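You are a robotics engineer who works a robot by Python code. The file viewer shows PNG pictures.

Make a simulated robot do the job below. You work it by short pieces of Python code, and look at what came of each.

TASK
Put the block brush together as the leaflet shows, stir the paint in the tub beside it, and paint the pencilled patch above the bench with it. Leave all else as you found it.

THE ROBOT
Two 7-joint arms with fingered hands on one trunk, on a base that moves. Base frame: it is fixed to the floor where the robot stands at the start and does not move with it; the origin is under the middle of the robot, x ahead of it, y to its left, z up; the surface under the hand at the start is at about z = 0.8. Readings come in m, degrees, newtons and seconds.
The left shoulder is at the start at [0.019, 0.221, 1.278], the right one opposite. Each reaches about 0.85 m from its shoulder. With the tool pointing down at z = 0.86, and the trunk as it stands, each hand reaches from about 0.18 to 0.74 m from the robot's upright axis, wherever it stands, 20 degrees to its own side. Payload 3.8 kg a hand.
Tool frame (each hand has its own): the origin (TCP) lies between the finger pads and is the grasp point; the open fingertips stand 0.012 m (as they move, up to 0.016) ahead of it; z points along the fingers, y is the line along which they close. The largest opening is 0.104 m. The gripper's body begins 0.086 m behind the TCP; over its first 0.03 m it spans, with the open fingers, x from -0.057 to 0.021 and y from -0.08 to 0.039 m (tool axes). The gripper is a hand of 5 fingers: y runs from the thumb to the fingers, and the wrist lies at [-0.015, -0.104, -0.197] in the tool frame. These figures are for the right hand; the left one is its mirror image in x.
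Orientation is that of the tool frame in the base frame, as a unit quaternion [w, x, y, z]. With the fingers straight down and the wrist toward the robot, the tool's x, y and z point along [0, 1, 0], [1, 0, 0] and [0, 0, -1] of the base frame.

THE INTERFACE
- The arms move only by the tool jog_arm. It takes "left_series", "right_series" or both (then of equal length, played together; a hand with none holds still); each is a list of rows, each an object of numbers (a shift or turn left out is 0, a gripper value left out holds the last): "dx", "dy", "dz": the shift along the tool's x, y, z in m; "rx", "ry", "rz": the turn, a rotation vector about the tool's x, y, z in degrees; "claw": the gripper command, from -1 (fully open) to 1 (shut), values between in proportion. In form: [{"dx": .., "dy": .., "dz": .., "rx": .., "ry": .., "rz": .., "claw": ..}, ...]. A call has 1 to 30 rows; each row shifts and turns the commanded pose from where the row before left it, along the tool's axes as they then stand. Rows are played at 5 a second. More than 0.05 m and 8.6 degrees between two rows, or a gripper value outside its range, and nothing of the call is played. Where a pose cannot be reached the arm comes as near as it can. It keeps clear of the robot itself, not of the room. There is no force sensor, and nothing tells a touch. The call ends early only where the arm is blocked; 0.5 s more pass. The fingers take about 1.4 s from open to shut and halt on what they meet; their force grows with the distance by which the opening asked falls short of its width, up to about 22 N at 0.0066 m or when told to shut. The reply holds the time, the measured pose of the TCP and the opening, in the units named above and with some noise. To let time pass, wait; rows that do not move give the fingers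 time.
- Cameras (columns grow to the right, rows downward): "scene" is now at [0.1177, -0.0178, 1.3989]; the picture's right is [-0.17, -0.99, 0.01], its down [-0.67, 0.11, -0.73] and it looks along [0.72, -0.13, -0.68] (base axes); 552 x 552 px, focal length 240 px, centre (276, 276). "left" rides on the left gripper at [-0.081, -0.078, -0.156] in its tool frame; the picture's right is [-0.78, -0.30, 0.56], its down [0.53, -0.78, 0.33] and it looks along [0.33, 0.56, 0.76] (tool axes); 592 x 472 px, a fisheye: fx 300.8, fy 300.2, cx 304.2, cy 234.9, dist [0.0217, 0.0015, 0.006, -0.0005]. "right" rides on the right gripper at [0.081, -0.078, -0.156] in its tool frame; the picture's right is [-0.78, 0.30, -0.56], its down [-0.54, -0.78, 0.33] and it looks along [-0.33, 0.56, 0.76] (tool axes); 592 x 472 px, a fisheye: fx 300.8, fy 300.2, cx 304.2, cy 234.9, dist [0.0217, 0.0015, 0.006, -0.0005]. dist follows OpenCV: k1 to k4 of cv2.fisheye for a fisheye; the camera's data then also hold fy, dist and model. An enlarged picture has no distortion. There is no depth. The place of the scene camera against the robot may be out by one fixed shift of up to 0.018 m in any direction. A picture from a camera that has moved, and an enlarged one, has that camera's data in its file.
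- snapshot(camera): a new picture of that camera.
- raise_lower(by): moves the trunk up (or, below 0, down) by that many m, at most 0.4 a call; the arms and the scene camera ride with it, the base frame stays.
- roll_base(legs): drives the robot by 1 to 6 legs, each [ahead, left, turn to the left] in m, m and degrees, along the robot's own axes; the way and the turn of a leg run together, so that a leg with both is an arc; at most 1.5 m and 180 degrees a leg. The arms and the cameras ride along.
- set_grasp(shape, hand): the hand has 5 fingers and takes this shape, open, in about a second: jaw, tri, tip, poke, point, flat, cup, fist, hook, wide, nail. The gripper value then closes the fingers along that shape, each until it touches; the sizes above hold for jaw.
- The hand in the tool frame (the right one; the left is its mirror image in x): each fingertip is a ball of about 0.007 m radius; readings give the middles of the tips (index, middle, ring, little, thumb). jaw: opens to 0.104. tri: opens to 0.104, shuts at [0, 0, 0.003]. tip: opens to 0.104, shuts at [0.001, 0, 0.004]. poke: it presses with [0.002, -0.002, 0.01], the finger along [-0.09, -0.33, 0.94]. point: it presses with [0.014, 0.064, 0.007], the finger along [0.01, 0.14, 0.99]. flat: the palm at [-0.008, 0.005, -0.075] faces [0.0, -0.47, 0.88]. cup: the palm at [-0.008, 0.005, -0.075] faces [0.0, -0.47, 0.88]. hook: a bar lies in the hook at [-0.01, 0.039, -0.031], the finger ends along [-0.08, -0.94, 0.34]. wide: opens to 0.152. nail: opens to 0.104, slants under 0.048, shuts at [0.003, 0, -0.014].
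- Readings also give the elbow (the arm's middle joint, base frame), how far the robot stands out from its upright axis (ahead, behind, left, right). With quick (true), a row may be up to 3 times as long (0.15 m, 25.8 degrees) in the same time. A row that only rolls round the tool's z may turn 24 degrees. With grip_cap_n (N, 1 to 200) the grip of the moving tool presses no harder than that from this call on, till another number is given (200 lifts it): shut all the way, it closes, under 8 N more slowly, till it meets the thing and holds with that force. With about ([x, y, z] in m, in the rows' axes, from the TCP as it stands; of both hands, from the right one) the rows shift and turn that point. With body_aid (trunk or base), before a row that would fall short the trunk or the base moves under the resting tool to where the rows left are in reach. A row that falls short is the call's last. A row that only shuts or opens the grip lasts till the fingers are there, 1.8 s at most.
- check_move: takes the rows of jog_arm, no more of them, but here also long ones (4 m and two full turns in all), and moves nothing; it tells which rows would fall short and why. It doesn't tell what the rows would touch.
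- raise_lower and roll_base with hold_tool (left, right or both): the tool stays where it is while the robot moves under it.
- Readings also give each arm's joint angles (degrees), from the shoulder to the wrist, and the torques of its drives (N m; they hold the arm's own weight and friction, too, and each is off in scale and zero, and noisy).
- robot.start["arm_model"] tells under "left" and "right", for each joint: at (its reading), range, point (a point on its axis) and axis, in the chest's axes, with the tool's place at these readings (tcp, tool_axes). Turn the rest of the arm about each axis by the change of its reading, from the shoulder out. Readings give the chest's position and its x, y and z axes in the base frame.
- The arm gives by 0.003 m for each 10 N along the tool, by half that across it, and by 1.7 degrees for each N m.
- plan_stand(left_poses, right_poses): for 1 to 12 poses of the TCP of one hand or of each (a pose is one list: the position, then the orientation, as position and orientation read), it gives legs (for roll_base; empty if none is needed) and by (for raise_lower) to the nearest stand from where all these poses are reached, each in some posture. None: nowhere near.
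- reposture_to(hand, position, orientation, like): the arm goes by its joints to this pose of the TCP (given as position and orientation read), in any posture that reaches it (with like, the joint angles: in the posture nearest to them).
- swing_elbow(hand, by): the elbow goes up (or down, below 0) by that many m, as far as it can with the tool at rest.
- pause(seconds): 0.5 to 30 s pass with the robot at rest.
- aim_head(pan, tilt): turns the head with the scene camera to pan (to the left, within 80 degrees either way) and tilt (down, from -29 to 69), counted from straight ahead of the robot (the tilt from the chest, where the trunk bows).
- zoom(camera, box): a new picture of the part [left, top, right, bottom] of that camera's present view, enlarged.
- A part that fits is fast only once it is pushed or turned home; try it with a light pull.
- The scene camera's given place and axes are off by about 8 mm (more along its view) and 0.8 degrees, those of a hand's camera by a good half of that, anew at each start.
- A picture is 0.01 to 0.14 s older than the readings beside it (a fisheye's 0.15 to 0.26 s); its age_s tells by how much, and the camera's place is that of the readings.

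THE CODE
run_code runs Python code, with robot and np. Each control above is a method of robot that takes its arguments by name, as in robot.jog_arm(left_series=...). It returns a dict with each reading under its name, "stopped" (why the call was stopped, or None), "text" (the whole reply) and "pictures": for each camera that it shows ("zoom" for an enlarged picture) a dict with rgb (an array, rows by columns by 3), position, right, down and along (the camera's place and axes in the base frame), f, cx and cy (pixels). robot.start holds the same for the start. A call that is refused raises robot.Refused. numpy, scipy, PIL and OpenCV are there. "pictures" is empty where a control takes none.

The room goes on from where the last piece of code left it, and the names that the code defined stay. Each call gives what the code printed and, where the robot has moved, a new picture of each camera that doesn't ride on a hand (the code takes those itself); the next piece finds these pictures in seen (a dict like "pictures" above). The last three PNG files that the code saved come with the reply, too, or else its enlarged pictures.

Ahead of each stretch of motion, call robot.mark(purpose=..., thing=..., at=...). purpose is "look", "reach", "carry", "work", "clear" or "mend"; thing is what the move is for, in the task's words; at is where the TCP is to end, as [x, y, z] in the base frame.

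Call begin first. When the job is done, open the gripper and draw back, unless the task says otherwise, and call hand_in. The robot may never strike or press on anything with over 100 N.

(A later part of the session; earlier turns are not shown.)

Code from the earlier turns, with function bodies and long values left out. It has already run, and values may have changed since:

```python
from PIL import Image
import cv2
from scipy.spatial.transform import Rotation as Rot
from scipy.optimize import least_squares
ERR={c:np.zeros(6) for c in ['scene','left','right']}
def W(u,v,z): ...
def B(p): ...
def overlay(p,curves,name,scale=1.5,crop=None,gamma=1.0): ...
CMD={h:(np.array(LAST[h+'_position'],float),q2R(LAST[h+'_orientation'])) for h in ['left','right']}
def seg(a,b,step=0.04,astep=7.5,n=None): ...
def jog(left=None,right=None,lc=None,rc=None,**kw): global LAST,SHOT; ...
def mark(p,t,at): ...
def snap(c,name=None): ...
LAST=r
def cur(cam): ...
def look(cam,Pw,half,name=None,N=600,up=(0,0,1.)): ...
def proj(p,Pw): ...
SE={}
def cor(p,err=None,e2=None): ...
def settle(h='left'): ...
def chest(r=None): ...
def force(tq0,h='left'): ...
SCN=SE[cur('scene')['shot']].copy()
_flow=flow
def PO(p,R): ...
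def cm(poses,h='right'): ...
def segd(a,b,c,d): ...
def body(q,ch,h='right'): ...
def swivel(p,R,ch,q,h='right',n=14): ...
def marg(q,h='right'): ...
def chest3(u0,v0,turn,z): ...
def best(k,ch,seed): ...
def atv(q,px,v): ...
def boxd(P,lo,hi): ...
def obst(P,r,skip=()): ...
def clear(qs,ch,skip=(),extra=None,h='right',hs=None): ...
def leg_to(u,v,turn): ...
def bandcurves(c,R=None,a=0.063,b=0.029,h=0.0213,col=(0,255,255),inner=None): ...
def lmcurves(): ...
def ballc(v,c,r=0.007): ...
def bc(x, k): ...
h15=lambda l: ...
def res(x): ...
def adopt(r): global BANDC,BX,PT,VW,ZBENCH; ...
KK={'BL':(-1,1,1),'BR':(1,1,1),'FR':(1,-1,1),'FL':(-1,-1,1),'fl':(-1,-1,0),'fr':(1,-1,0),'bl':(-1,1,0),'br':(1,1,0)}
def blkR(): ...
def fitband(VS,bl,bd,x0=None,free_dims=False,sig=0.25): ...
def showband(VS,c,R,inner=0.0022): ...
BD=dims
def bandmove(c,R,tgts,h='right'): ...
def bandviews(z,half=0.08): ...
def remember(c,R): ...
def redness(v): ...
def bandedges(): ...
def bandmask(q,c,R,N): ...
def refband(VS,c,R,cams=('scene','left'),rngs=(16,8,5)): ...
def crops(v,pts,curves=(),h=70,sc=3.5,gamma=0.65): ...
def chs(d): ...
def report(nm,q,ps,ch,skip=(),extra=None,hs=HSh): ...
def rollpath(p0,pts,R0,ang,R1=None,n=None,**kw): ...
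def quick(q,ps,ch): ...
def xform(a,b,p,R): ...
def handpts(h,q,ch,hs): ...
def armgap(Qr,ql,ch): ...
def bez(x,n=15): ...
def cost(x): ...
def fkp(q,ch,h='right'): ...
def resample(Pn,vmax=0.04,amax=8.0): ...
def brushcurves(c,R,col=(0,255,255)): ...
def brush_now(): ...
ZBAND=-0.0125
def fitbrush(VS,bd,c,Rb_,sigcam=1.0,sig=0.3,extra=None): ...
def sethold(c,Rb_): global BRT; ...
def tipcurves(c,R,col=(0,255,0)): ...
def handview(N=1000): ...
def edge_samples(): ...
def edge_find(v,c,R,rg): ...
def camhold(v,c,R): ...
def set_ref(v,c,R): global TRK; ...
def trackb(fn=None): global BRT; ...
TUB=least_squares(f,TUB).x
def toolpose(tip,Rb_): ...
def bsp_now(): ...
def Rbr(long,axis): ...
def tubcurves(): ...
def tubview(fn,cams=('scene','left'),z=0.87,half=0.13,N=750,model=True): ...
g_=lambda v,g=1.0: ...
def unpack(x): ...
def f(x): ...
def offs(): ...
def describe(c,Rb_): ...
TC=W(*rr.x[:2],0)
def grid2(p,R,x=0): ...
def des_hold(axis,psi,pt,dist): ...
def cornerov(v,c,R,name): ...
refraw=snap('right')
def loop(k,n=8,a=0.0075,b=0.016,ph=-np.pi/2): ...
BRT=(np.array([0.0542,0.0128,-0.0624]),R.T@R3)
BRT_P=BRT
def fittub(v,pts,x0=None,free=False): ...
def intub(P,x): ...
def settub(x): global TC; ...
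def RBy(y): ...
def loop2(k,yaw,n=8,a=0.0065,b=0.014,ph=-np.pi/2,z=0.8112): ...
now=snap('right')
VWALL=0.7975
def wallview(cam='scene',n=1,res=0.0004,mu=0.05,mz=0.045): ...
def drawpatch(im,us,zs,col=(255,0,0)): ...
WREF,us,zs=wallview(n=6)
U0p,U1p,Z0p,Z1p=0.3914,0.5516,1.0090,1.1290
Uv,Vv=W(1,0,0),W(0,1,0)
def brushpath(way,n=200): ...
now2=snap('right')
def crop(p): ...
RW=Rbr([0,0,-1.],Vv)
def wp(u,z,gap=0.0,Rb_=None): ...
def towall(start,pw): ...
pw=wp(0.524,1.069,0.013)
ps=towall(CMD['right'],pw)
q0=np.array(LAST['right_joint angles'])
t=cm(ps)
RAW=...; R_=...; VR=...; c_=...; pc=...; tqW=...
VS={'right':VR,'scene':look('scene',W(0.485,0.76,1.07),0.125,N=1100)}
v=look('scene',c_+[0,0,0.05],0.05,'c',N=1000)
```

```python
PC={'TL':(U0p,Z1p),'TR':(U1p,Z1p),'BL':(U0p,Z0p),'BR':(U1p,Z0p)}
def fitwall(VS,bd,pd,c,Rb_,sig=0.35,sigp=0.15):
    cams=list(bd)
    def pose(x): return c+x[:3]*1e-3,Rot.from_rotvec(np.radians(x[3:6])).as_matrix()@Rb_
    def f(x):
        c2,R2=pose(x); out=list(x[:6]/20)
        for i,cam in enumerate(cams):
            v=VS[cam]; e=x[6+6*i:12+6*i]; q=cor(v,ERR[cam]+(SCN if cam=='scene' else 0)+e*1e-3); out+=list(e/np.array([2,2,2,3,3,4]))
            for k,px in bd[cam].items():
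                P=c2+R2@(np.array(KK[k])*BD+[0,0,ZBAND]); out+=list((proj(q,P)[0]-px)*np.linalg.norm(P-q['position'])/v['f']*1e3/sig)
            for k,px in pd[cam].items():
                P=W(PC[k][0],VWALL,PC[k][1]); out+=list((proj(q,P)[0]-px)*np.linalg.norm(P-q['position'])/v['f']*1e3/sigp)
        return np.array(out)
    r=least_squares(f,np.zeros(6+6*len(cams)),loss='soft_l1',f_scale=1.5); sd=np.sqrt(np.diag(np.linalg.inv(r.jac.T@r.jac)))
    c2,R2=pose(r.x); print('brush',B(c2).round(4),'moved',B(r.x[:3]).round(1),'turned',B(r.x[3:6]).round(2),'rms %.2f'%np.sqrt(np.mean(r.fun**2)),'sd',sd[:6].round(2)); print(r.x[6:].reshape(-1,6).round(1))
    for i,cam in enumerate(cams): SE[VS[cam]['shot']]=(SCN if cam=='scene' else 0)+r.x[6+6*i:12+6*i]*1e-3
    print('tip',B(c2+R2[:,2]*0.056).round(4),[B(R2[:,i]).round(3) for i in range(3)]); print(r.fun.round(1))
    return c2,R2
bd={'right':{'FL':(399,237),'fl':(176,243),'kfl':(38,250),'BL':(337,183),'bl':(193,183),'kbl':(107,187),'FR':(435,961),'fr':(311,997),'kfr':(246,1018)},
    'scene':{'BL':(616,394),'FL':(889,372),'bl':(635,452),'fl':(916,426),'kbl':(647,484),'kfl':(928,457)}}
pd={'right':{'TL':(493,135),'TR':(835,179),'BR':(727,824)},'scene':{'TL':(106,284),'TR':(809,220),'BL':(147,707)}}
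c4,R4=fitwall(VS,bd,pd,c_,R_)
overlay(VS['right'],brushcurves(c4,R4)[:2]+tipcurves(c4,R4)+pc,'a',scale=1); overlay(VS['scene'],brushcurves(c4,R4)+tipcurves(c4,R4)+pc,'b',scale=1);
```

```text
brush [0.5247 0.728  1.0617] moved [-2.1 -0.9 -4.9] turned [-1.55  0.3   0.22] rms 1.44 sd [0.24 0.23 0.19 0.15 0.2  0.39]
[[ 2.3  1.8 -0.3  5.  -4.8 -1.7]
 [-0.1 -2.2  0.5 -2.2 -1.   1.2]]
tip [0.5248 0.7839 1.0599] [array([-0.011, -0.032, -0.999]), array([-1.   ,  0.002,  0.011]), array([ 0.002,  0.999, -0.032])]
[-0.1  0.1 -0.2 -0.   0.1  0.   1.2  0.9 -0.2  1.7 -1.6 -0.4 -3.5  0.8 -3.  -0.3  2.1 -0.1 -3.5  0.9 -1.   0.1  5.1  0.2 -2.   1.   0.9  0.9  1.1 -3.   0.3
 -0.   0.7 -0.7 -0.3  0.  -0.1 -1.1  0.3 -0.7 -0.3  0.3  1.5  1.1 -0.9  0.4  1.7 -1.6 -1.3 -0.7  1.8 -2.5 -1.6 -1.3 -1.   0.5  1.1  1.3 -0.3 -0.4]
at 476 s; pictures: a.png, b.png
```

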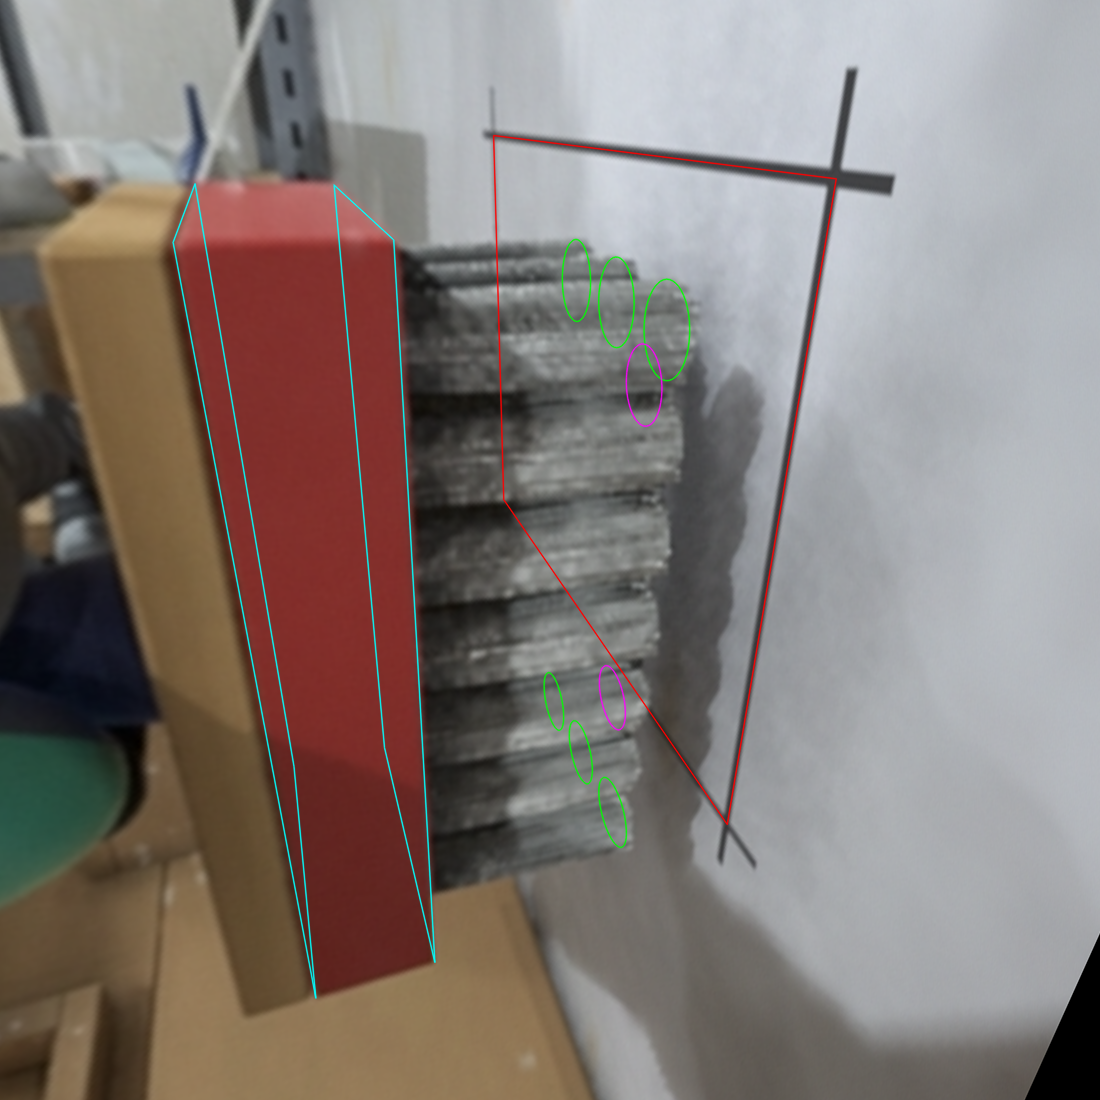

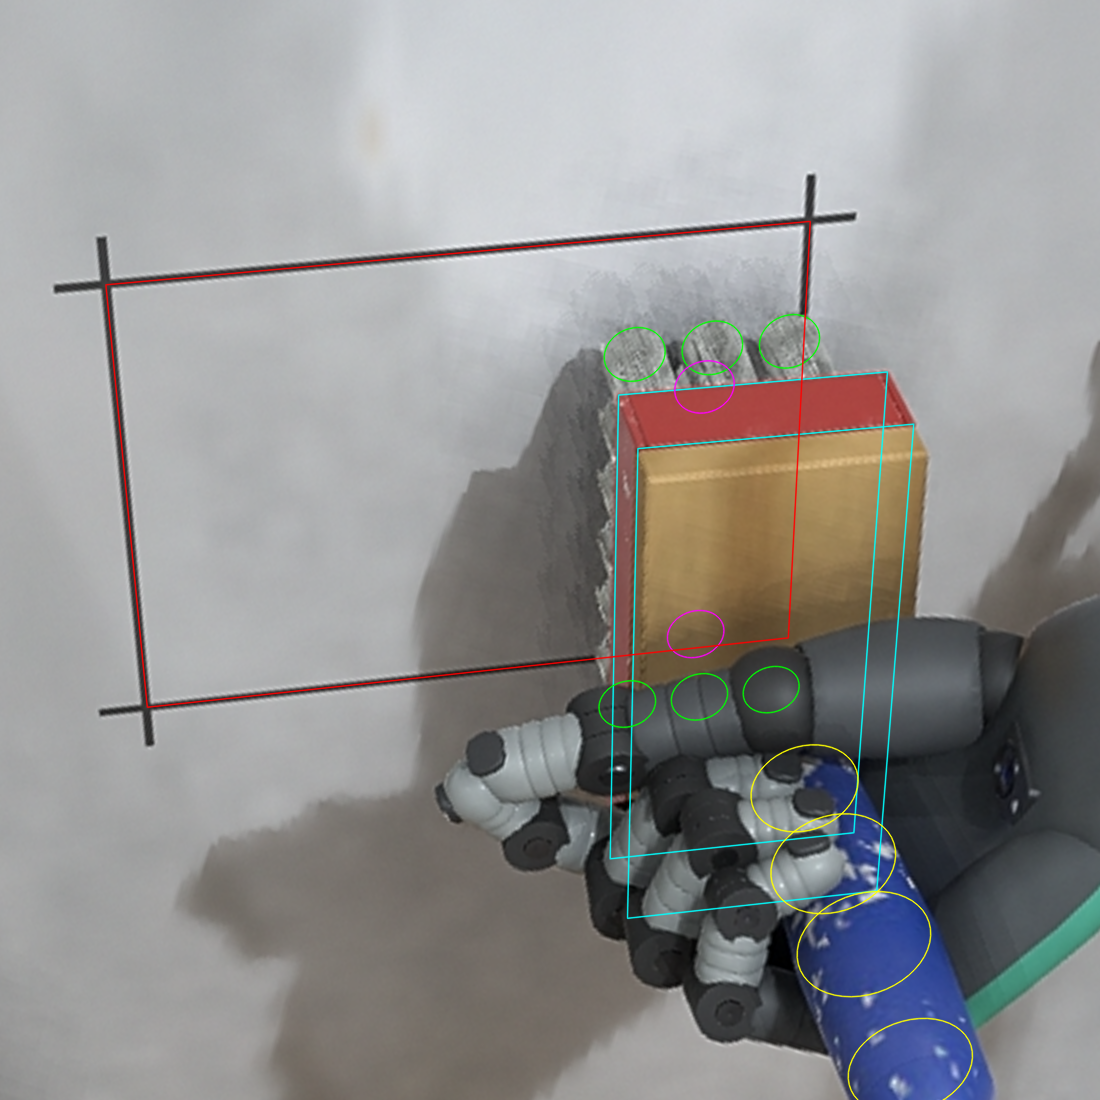

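```python
sethold(c4,R4); BRT_W=BRT
OFF=W(-0.0015,-0.0008,0.0018)
def wp(u,z,gap=0.0,Rb_=None):
    p,R=toolpose(W(u,VWALL-gap,z),RW if Rb_ is None else Rb_); return p+OFF,R
def stroke(u0,u1,z0,z1,g0,g1,n,Rb_=None):
    s=np.arange(1,n+1)/n; return [wp(u0+(u1-u0)*x,z0+(z1-z0)*x,g0+(g1-g0)*x,Rb_) for x in s]
ps=seg(CMD['right'],wp(0.526,1.069,0.007),n=2)+stroke(0.526,0.418,1.069,1.069,0.007,0.001,7)
q0=np.array(LAST['right_joint angles'])
report('s',q0,ps,chest(),skip=('head',))
mark('work','pencilled patch',ps[-1][0])
r=jog(right=ps); settle('right')
def wallstate(tag=True):
    c,R=brush_now(); print('tip',B(c+R[:,2]*0.056).round(4),'gap %.1f'%((VWALL-B(c+R[:,2]*0.056)[1])*1e3),'axis',B(R[:,2]).round(3),'F',force(tqW,'right').round(1),LAST['right_fingertips']); return c,R
c_,R_=wallstate()
raw=snap('right'); Image.fromarray(np.concatenate([RAW['rgb'],raw['rgb']],1)).save('a.png')
wv,_,_=wallview(); Image.fromarray(np.concatenate([np.clip(wv,0,255).astype(np.uint8),np.clip((wv-WREF)*4+128,0,255).astype(np.uint8)],1)).save('b.png')
VR=look('right',c_+R_[:,2]*0.04,0.10,N=1100); overlay(VR,brushcurves(c_,R_)[:2]+tipcurves(c_,R_)+pc,'c',scale=0.8,gamma=0.8);
```

```text
in tool [ 52.3  17.8 -61.6] axis [0.977 0.197 0.084] neck [  1.1   7.5 -66.1]
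s      9 [ 52.  32. -56.  57. -55.  57. -96.] err 0.000 marg 47 body 0.285 dq 2 {'wall': 0.031, 'board': 0.02}
right at [0.3568 0.6886 1.0912] err mm [ 3.0094 -1.6723 -1.6524] deg [-0.54  0.22 -0.94] w 0.0039 t 478.7
settled [0.3567 0.6886 1.091 ] err [ 2.8236 -1.5984 -1.8524] [-0.54  0.22 -0.94] w 0.0089 tips [0.0002, 0.0159, 0.0023] [0.0029, 0.0112, -0.0027] q [52.0, 33.2, -57.6, 57.6, -52.8, 55.8, -95.8]
tip [0.421  0.7928 1.0677] gap 4.7 axis [ 0.016  1.    -0.01 ] F [-7.8  9.5 -0. ] [[0.0002, 0.0159, 0.0023], [-0.0088, -0.0046, -0.0525], [-0.024, -0.0111, -0.0566], [-0.036, -0.0119, -0.0575], [0.0029, 0.0112, -0.0027]]
at 483 s; pictures: scene, a.png, b.png, c.png
```

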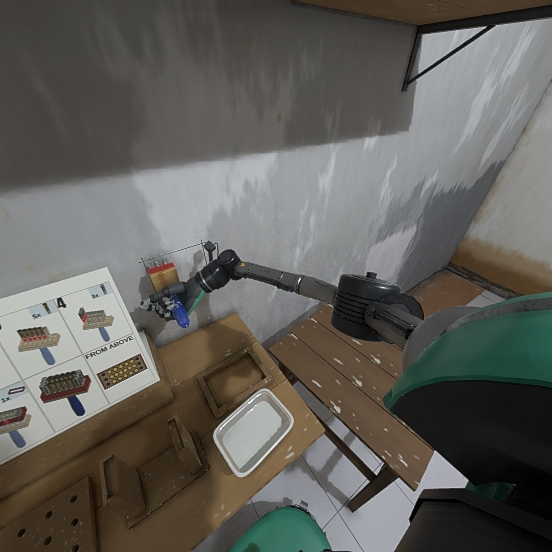

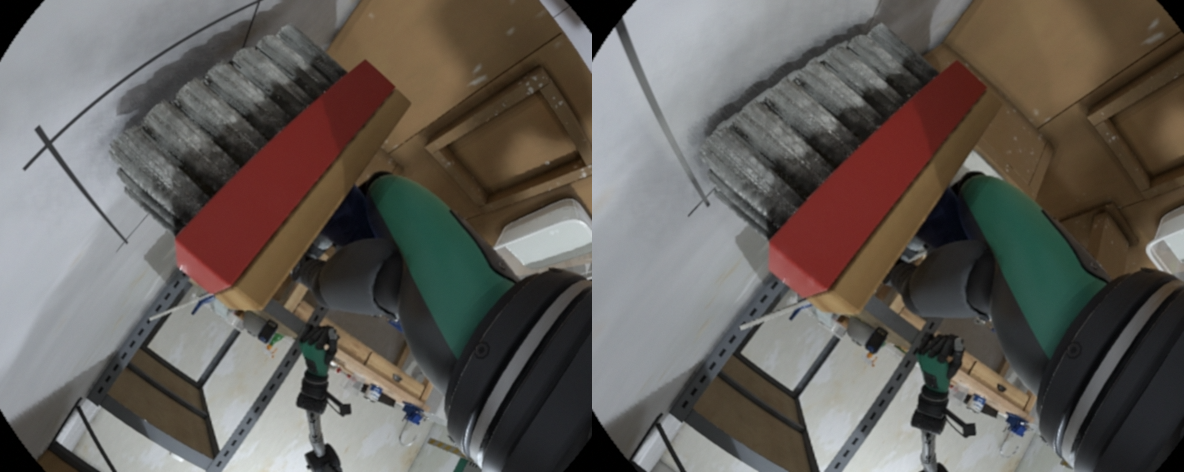

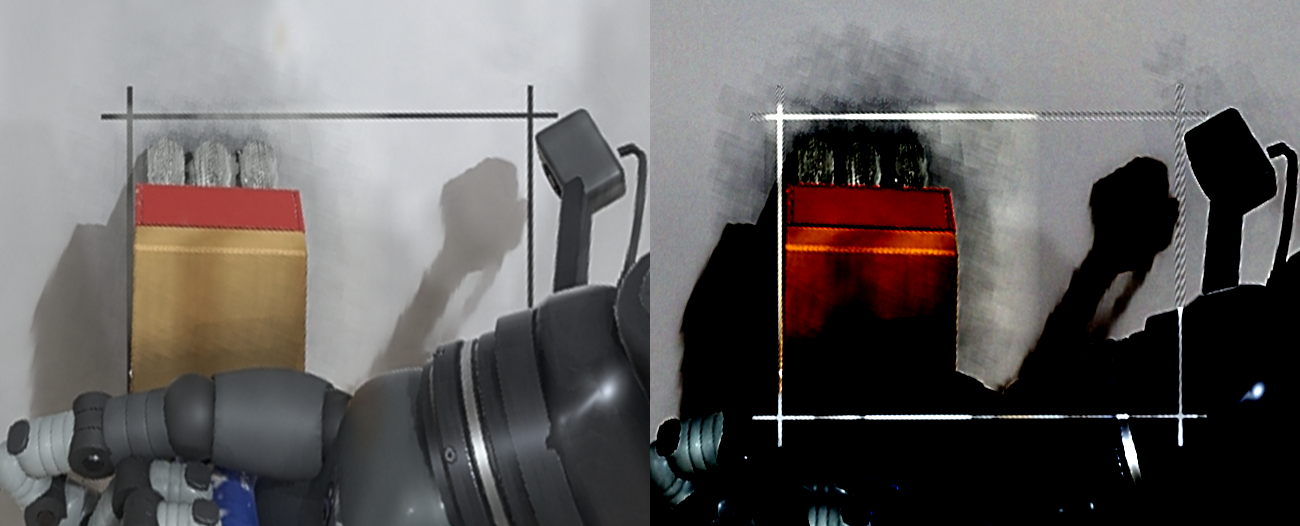

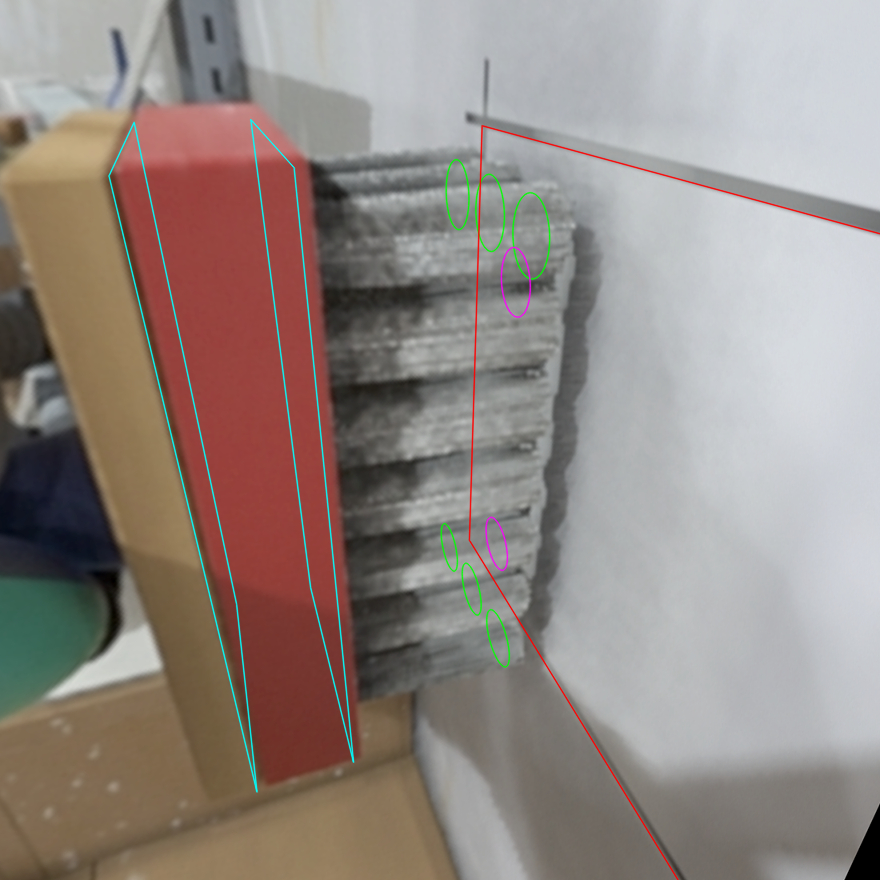

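```python
SE[cur('scene')['shot']]=SCN.copy()
v1=look('scene',W(0.44,VWALL,1.125),0.07,N=1100); overlay(v1,[],'a',scale=1)
v2=look('right',W(0.47,VWALL,1.03),0.07,N=900); overlay(v2,[],'b',scale=1)
wr,_,_=wallview('right'); Image.fromarray(np.clip((wr-150)*2.5+128,0,255).astype(np.uint8)).resize((1170,947),Image.BICUBIC).save('c.png')
```

```text
at 487 s; pictures: a.png, b.png, c.png
```

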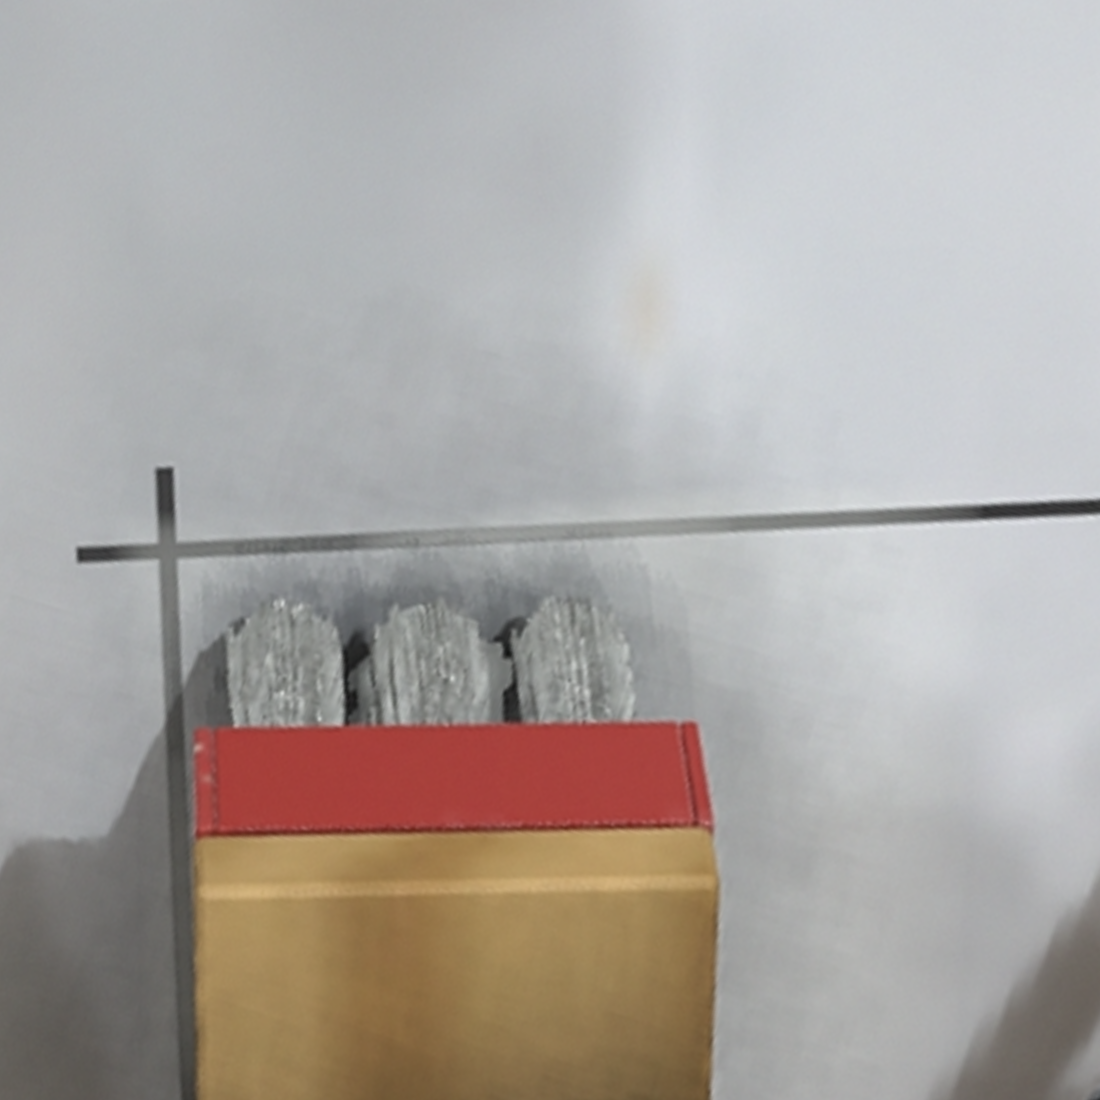

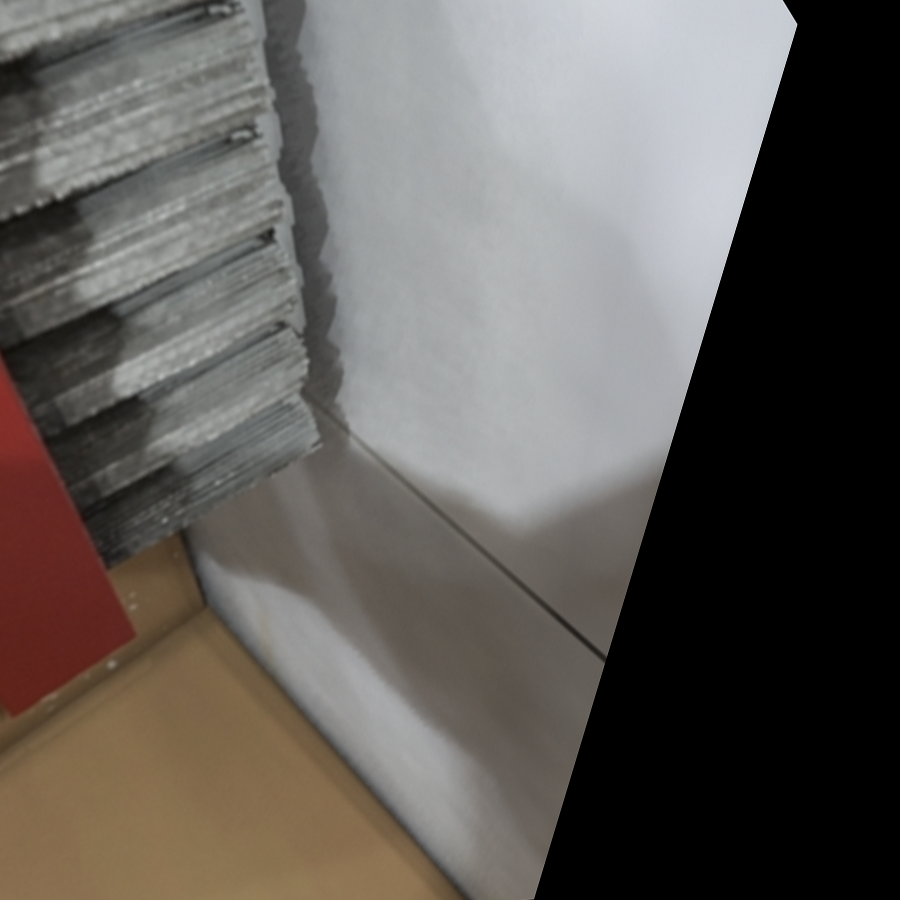

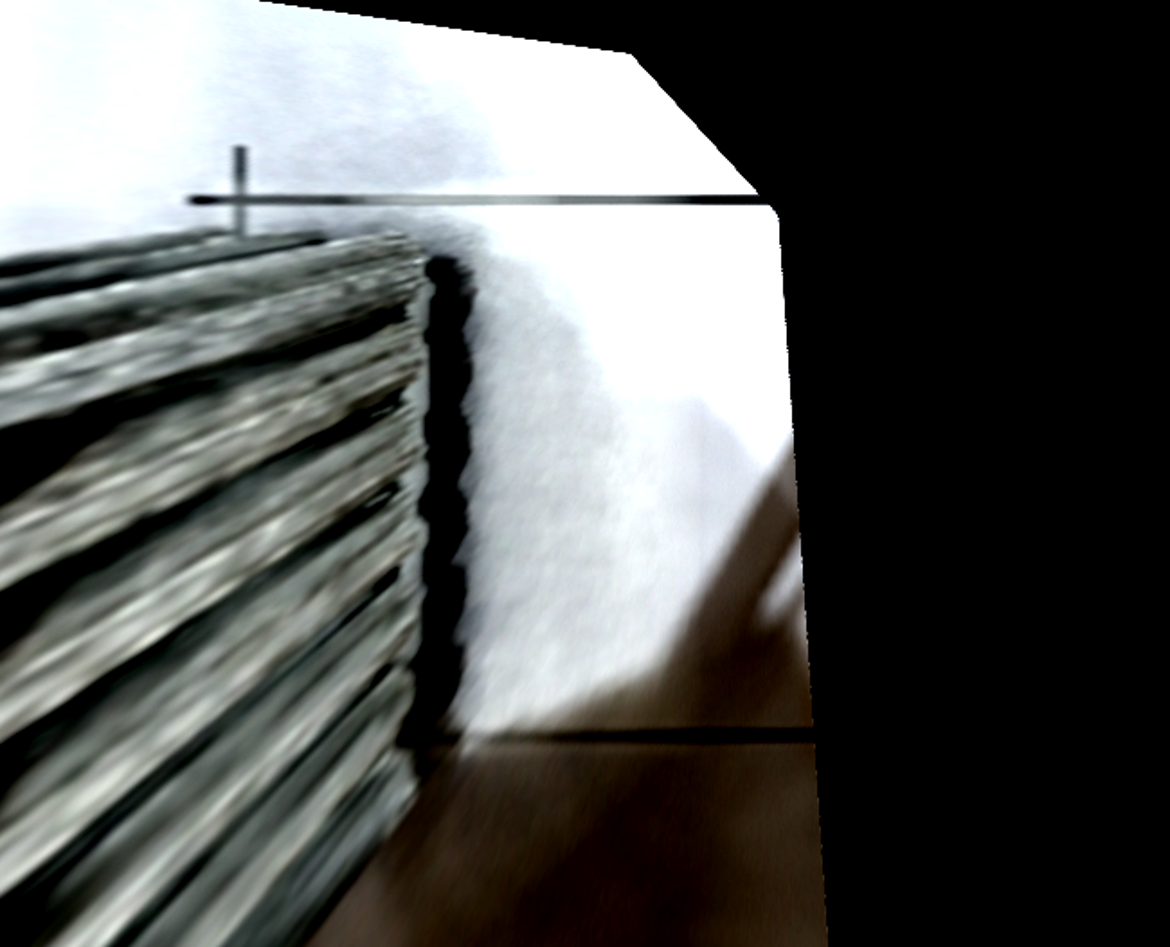

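```python
ps=stroke(0.418,0.523,1.069,1.069,0.0012,0.0018,7)
mark('work','pencilled patch',ps[-1][0])
r=jog(right=ps); settle('right')
c_,R_=wallstate()
raw=snap('right'); Image.fromarray(np.concatenate([RAW['rgb'],raw['rgb']],1)).save('a.png')
def showwall(n=1,fn='b'):
    wv,_,_=wallview(n=n); Image.fromarray(np.concatenate([np.clip(wv,0,255).astype(np.uint8),np.clip((wv-WREF)*4+128,0,255).astype(np.uint8)],1)).save(fn+'.png'); return wv
wv=showwall()
VR=look('right',c_+R_[:,2]*0.04,0.10,N=1100); overlay(VR,[],'c',scale=0.8);
```

```text
right at [0.4588 0.6889 1.0916] err mm [-0.0443 -0.5255 -1.2524] deg [-0.16  0.3  -0.07] w 0.0035 t 489.8
settled [0.4588 0.689  1.0915] err [-0.0074 -0.4326 -1.3524] [-0.32  0.34 -0.05] w 0.0035 tips [0.0006, 0.0169, 0.0033] [0.0042, 0.0118, -0.0013] q [52.0, 38.3, -53.3, 48.4, -49.1, 68.9, -104.5]
tip [0.5214 0.7943 1.0685] gap 3.2 axis [ 0.001  1.    -0.006] F [0.2 4.6 0.2] [[0.0006, 0.0169, 0.0033], [-0.0088, -0.0046, -0.0525], [-0.0238, -0.0118, -0.0588], [-0.0367, -0.0115, -0.0572], [0.0042, 0.0118, -0.0013]]
at 491 s; pictures: scene, a.png, b.png, c.png
```

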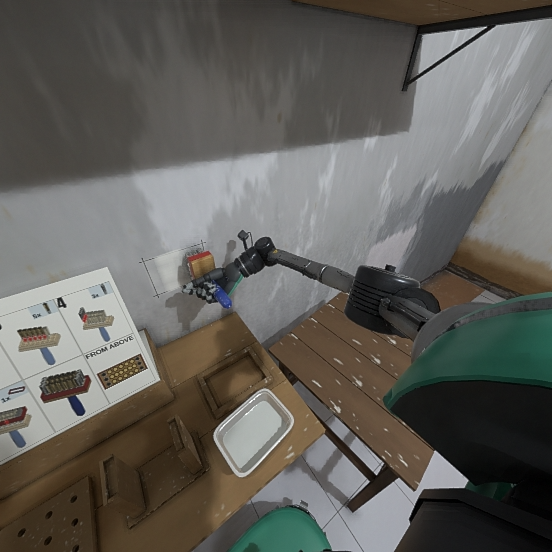

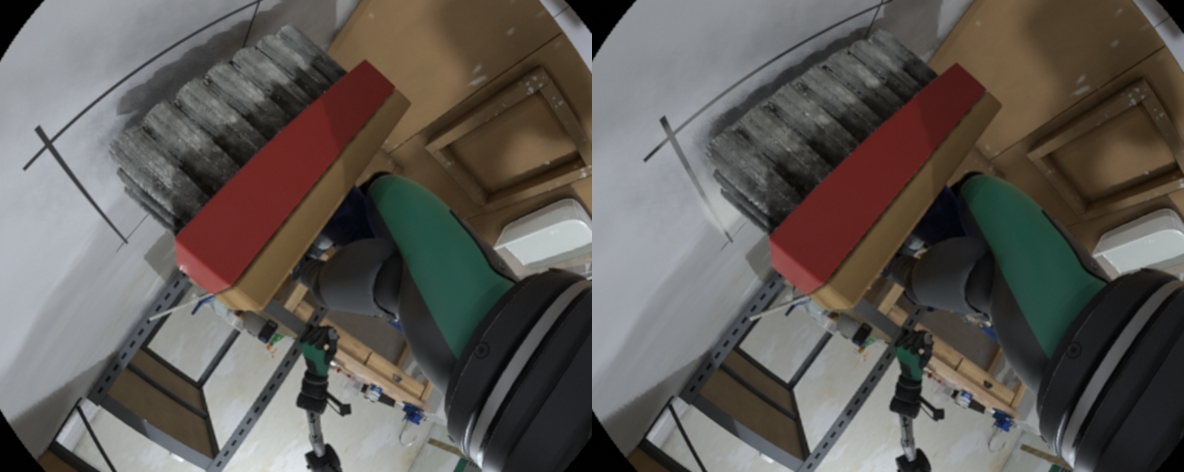

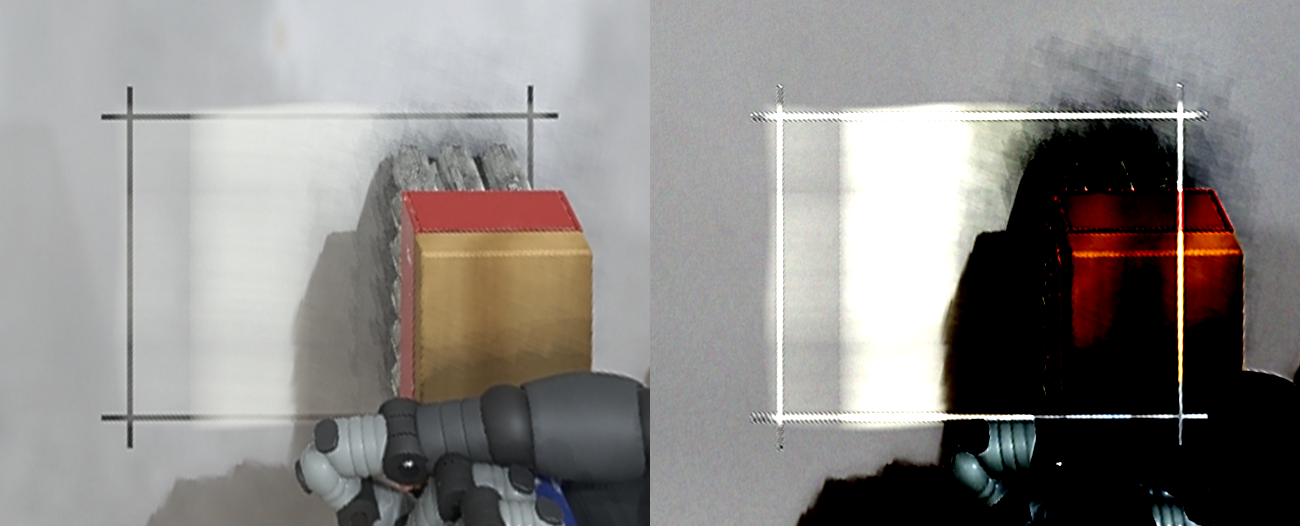

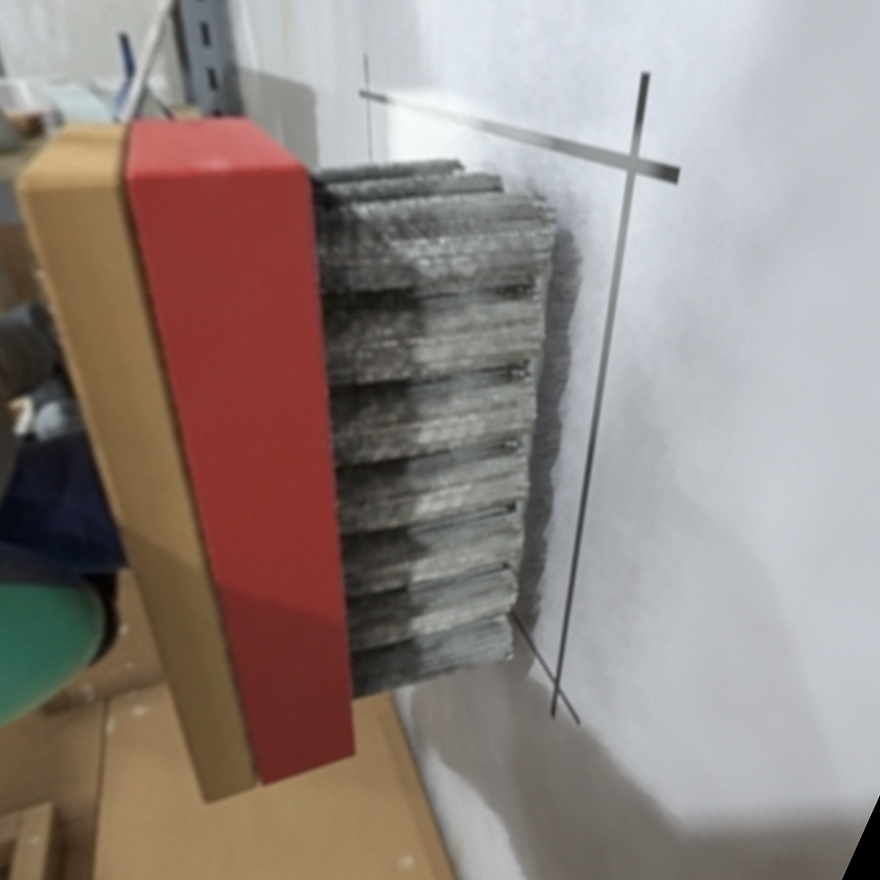

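```python
def with_hold(h,f,*a,**k):
    global BRT
    o=BRT; BRT=h
    try: return f(*a,**k)
    finally: BRT=o
BRT_T=((BRT_P[0]*2+BRT_W[0])/3,BRT_P[1]@Rot.from_rotvec(Rot.from_matrix(BRT_P[1].T@BRT_W[1]).as_rotvec()/3).as_matrix())
def tubpose(z,du=0,dv=0): return with_hold(BRT_T,toolpose,TC+W(du,dv,z),RBy(np.degrees(TUB[6])))
def totub(start,z=0.8115):
    upp=tubpose(0.888); dn=tubpose(z)
    back=_flow(upp,[upp[0]+[0,0,0.05]+0.03*Vv,start[0]-0.07*Vv,start[0]],start[1],rot=(0.03,0.82),rad=0.06,v0=0.035,v1=0.012)
    ps=back[::-1][1:]+[upp]
    return ps+[(upp[0]+(dn[0]-upp[0])*s,dn[1]) for s in (0.42,0.74,0.92,1.0)]
ps=totub(CMD['right'])
q0=np.array(LAST['right_joint angles'])
report('back',q0,ps[:-4],chest(),skip=('head','wall'),extra=bsp_now()); t=cm(ps); print(t[:100],len(ps))
if t.startswith('every row'):
    mark('carry','brush',ps[-1][0])
    r=jog(right=ps); settle('right')
    raw=snap('right'); Image.fromarray(np.concatenate([now['rgb'],raw['rgb']],1)).save('a.png')
    W1=showwall(n=3)
    BRT=BRT_T; tubview('c',z=0.84,half=0.11); BRT=BRT_W
```

```text
back   17 [-40.  38. -11. 123.  21.   6. -95.] err 0.000 marg 21 body 0.275 dq 10 {'standR': 0.062, 'tub': 0.026}
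every row is in reach
right fingertips at the last pose, as now bent (base frame): [[0.598, -0.263,  21
right at [0.4806 0.4535 0.9167] err mm [ 1.6069  0.5045 -0.5708] deg [ 0.41  0.13 -0.03] w 0.0035 t 495.1
settled [0.481  0.4536 0.9169] err [ 1.9966  0.6724 -0.3708] [ 0.14  0.03 -0.03] w 0.0035 tips [0.0006, 0.0169, 0.0033] [0.0042, 0.0121, -0.0006] q [-32.2, 36.8, -20.0, 106.3, 20.5, 17.4, -96.6]
at 496 s; pictures: scene, a.png, b.png, c.png
```

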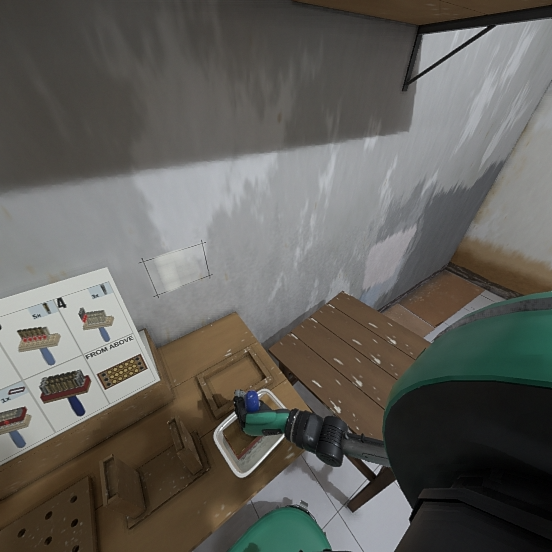

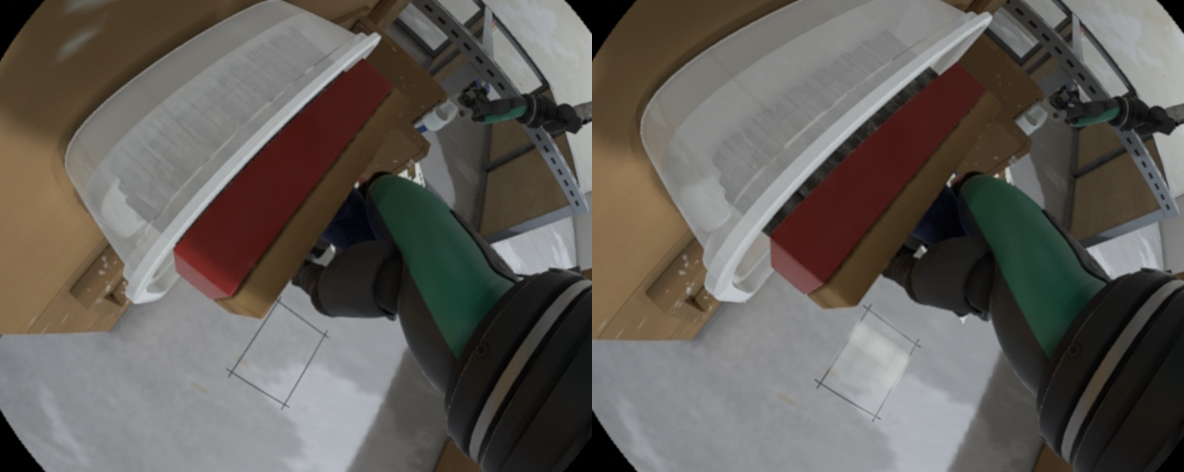

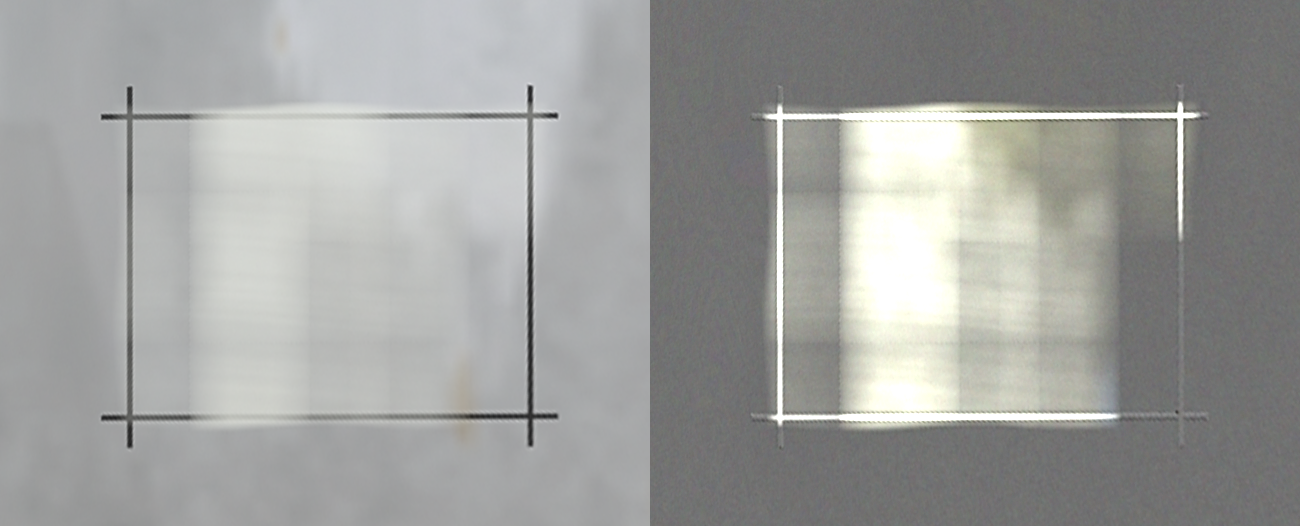

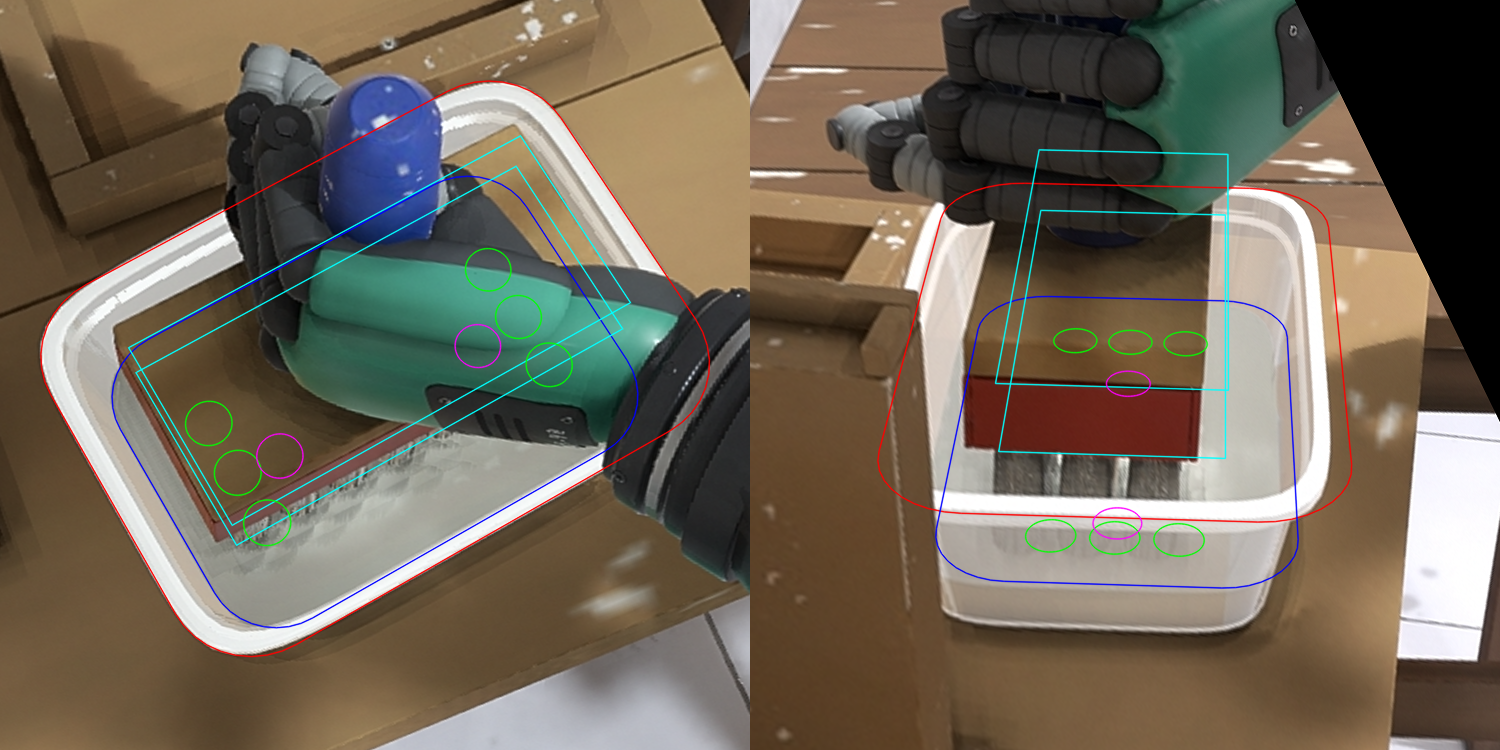

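```python
import matplotlib; matplotlib.use('Agg'); import matplotlib.pyplot as plt
def gain(wv):
    m=np.zeros(wv.shape[:2],bool); m[:60]=True; m[-50:]=True
    return (WREF[m].mean(0)/wv[m].mean(0))
def cover(wv,fn='a',P=(213,213,205)):
    w=wv*gain(wv); P=np.array(P,float)
    g=lambda a: a.mean(-1)
    top=[(g(w[108:125,i-2:i+3]).mean(1).sum()-g(WREF[108:125,i-2:i+3]).mean(1).sum())/(17*P.mean()-g(WREF[108:125,i-2:i+3]).mean(1).sum()) for i in range(103,556)]
    def prof(sl,ax):
        a=g(w[sl]).mean(ax); b=g(WREF[sl]).mean(ax); return (a-b)/(P.mean()-b)
    fig,ax=plt.subplots(2,2,figsize=(14,9))
    ax[0,0].plot(us[103:556],prof(np.s_[114:119,103:556],0),label='top'); ax[0,0].plot(us[103:556],prof(np.s_[415:420,103:556],0),label='bottom'); ax[0,0].plot(us[103:556],prof(np.s_[250:330,103:556],0),label='mid'); ax[0,0].legend(); ax[0,0].grid(); ax[0,0].set_ylim(-0.1,1.2)
    ax[0,1].plot(zs[88:446],prof(np.s_[88:446,128:132],1),label='left'); ax[0,1].plot(zs[88:446],prof(np.s_[88:446,528:533],1),label='right'); ax[0,1].plot(zs[88:446],prof(np.s_[88:446,220:280],1),label='u .44'); ax[0,1].legend(); ax[0,1].grid(); ax[0,1].set_ylim(-0.1,1.2)
    al=cv2.GaussianBlur((g(w)-g(WREF))/np.maximum(P.mean()-g(WREF),8),(0,0),1.5)
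    im=ax[1,0].imshow(al,vmin=0,vmax=1.1,extent=[us[0],us[-1],zs[-1],zs[0]],cmap='turbo'); plt.colorbar(im)
    ax[1,1].imshow(np.clip((w-150)*3.2,0,255).astype(np.uint8),extent=[us[0],us[-1],zs[-1],zs[0]])
    plt.tight_layout(); plt.savefig(fn+'.png',dpi=90); plt.close(); print('thick',w[130:180,250:300].mean((0,1)),w[260:300,240:290].mean((0,1)),'gain',gain(wv))
cover(W1)
c_,R_=with_hold(BRT_T,brush_now)
VS={k:look(k,c_+R_[:,2]*0.02,0.08,N=800) for k in ('left','right')}
for k,n in zip(VS,'bc'): overlay(VS[k],[],n,scale=1)
```

```text
Traceback (most recent call last):
  File "code229", line 1, in <module>
    import matplotlib; matplotlib.use('Agg'); import matplotlib.pyplot as plt
    ^^^^^^^^^^^^^^^^^
ModuleNotFoundError: No module named 'matplotlib'
at 496 s; pictures: none, as the robot has not moved
```

```python
def gain(wv):
    m=np.zeros(wv.shape[:2],bool); m[:60]=True; m[-50:]=True
    return (WREF[m].mean(0)/wv[m].mean(0))
def cover(wv,fn='a',P=(213,213,205)):
    w=wv*gain(wv); P=np.array(P,float); g=lambda a: a.mean(-1)
    def prof(sl,ax):
        a=g(w[sl]).mean(ax); b=g(WREF[sl]).mean(ax); return (a-b)/(P.mean()-b)
    f=lambda a: ' '.join('%4d'%round(x) for x in a)
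    i=np.arange(105,556,15)
    print('u     ',f(us[i]*1e3))
    for nm,sl in (('top   ',np.s_[114:119,:]),('z1.10 ',np.s_[180:220,:]),('z1.055',np.s_[280:320,:]),('z1.025',np.s_[360:395,:]),('bottom',np.s_[415:420,:])):
        print(nm,f(100*np.convolve(prof(sl,0),np.ones(5)/5,'same')[i]))
    j=np.arange(90,446,15); print('z     ',f(zs[j]*1e3-1000))
    for nm,sl in (('left  ',np.s_[:,128:132]),('right ',np.s_[:,528:533])): print(nm,f(100*np.convolve(prof(sl,1),np.ones(5)/5,'same')[j]))
    al=cv2.GaussianBlur((g(w)-g(WREF))/np.maximum(P.mean()-g(WREF),8),(0,0),1.5)
    im=cv2.applyColorMap(np.clip(al/1.1*255,0,255).astype(np.uint8),cv2.COLORMAP_TURBO)[...,::-1]
    Image.fromarray(np.concatenate([im,np.clip((w-150)*3.2,0,255).astype(np.uint8)],1)).save(fn+'.png'); print('thick',w[130:180,250:300].mean((0,1)),w[260:300,240:290].mean((0,1)),'gain',gain(wv))
cover(W1)
c_,R_=with_hold(BRT_T,brush_now)
VS={k:look(k,c_+R_[:,2]*0.02,0.08,N=800) for k in ('left','right')}
for k,n in zip(VS,'bc'): overlay(VS[k],[],n,scale=1)
```

```text
u       382  388  394  400  406  412  418  424  430  436  442  448  454  460  466  472  478  484  490  496  502  508  514  520  526  532  538  544  550  556  562
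top       0   25   31   31   28   24   53   78   92   95   96   96   95   95   94   93   92   87   78   60   59   59   59   53   40   31   36   39   40   35   -2
z1.10     1   10   26   27   24   20   47   74   91   97   99  104  105  100   88   95   98  100   89   70   96   93   68   52   44   49   51   57  137   14    0
z1.055    0   27   35   36   32   27   53   83  102  106  108  107   97   82   60   60   60   65   63   52   51   50   47   37   17    1    0    0    0    0    0
z1.025   -1    9   18   20   18   15   41   69   88   93   93   95   85   70   51   51   50   54   52   42   41   41   38   28   11    0    1   -1   -1    0    0
bottom    0    9   27   28   24   21   49   73   86   89   88   87   79   69   53   54   55   59   57   48   47   46   43   32   13   -2   -1   -2   -2   -2   -1
z       138  132  126  120  114  108  102   96   90   84   78   72   66   60   54   48   42   36   30   24   18   12    6    0
left      0   12   34   32   31   30   26   30   38   43   44   44   43   44   43   41   34   22   25   26   29   29   26    0
right     0   29   40   41   39   37   32   29   21   15    3    0    0    0    0    0    0    0    0    0    0    0    0    0
thick [217.0841 219.3171 214.4767] [214.2738 216.5418 211.5765] gain [1.0224 1.0224 1.0225]
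at 496 s; pictures: a.png, b.png, c.png
```

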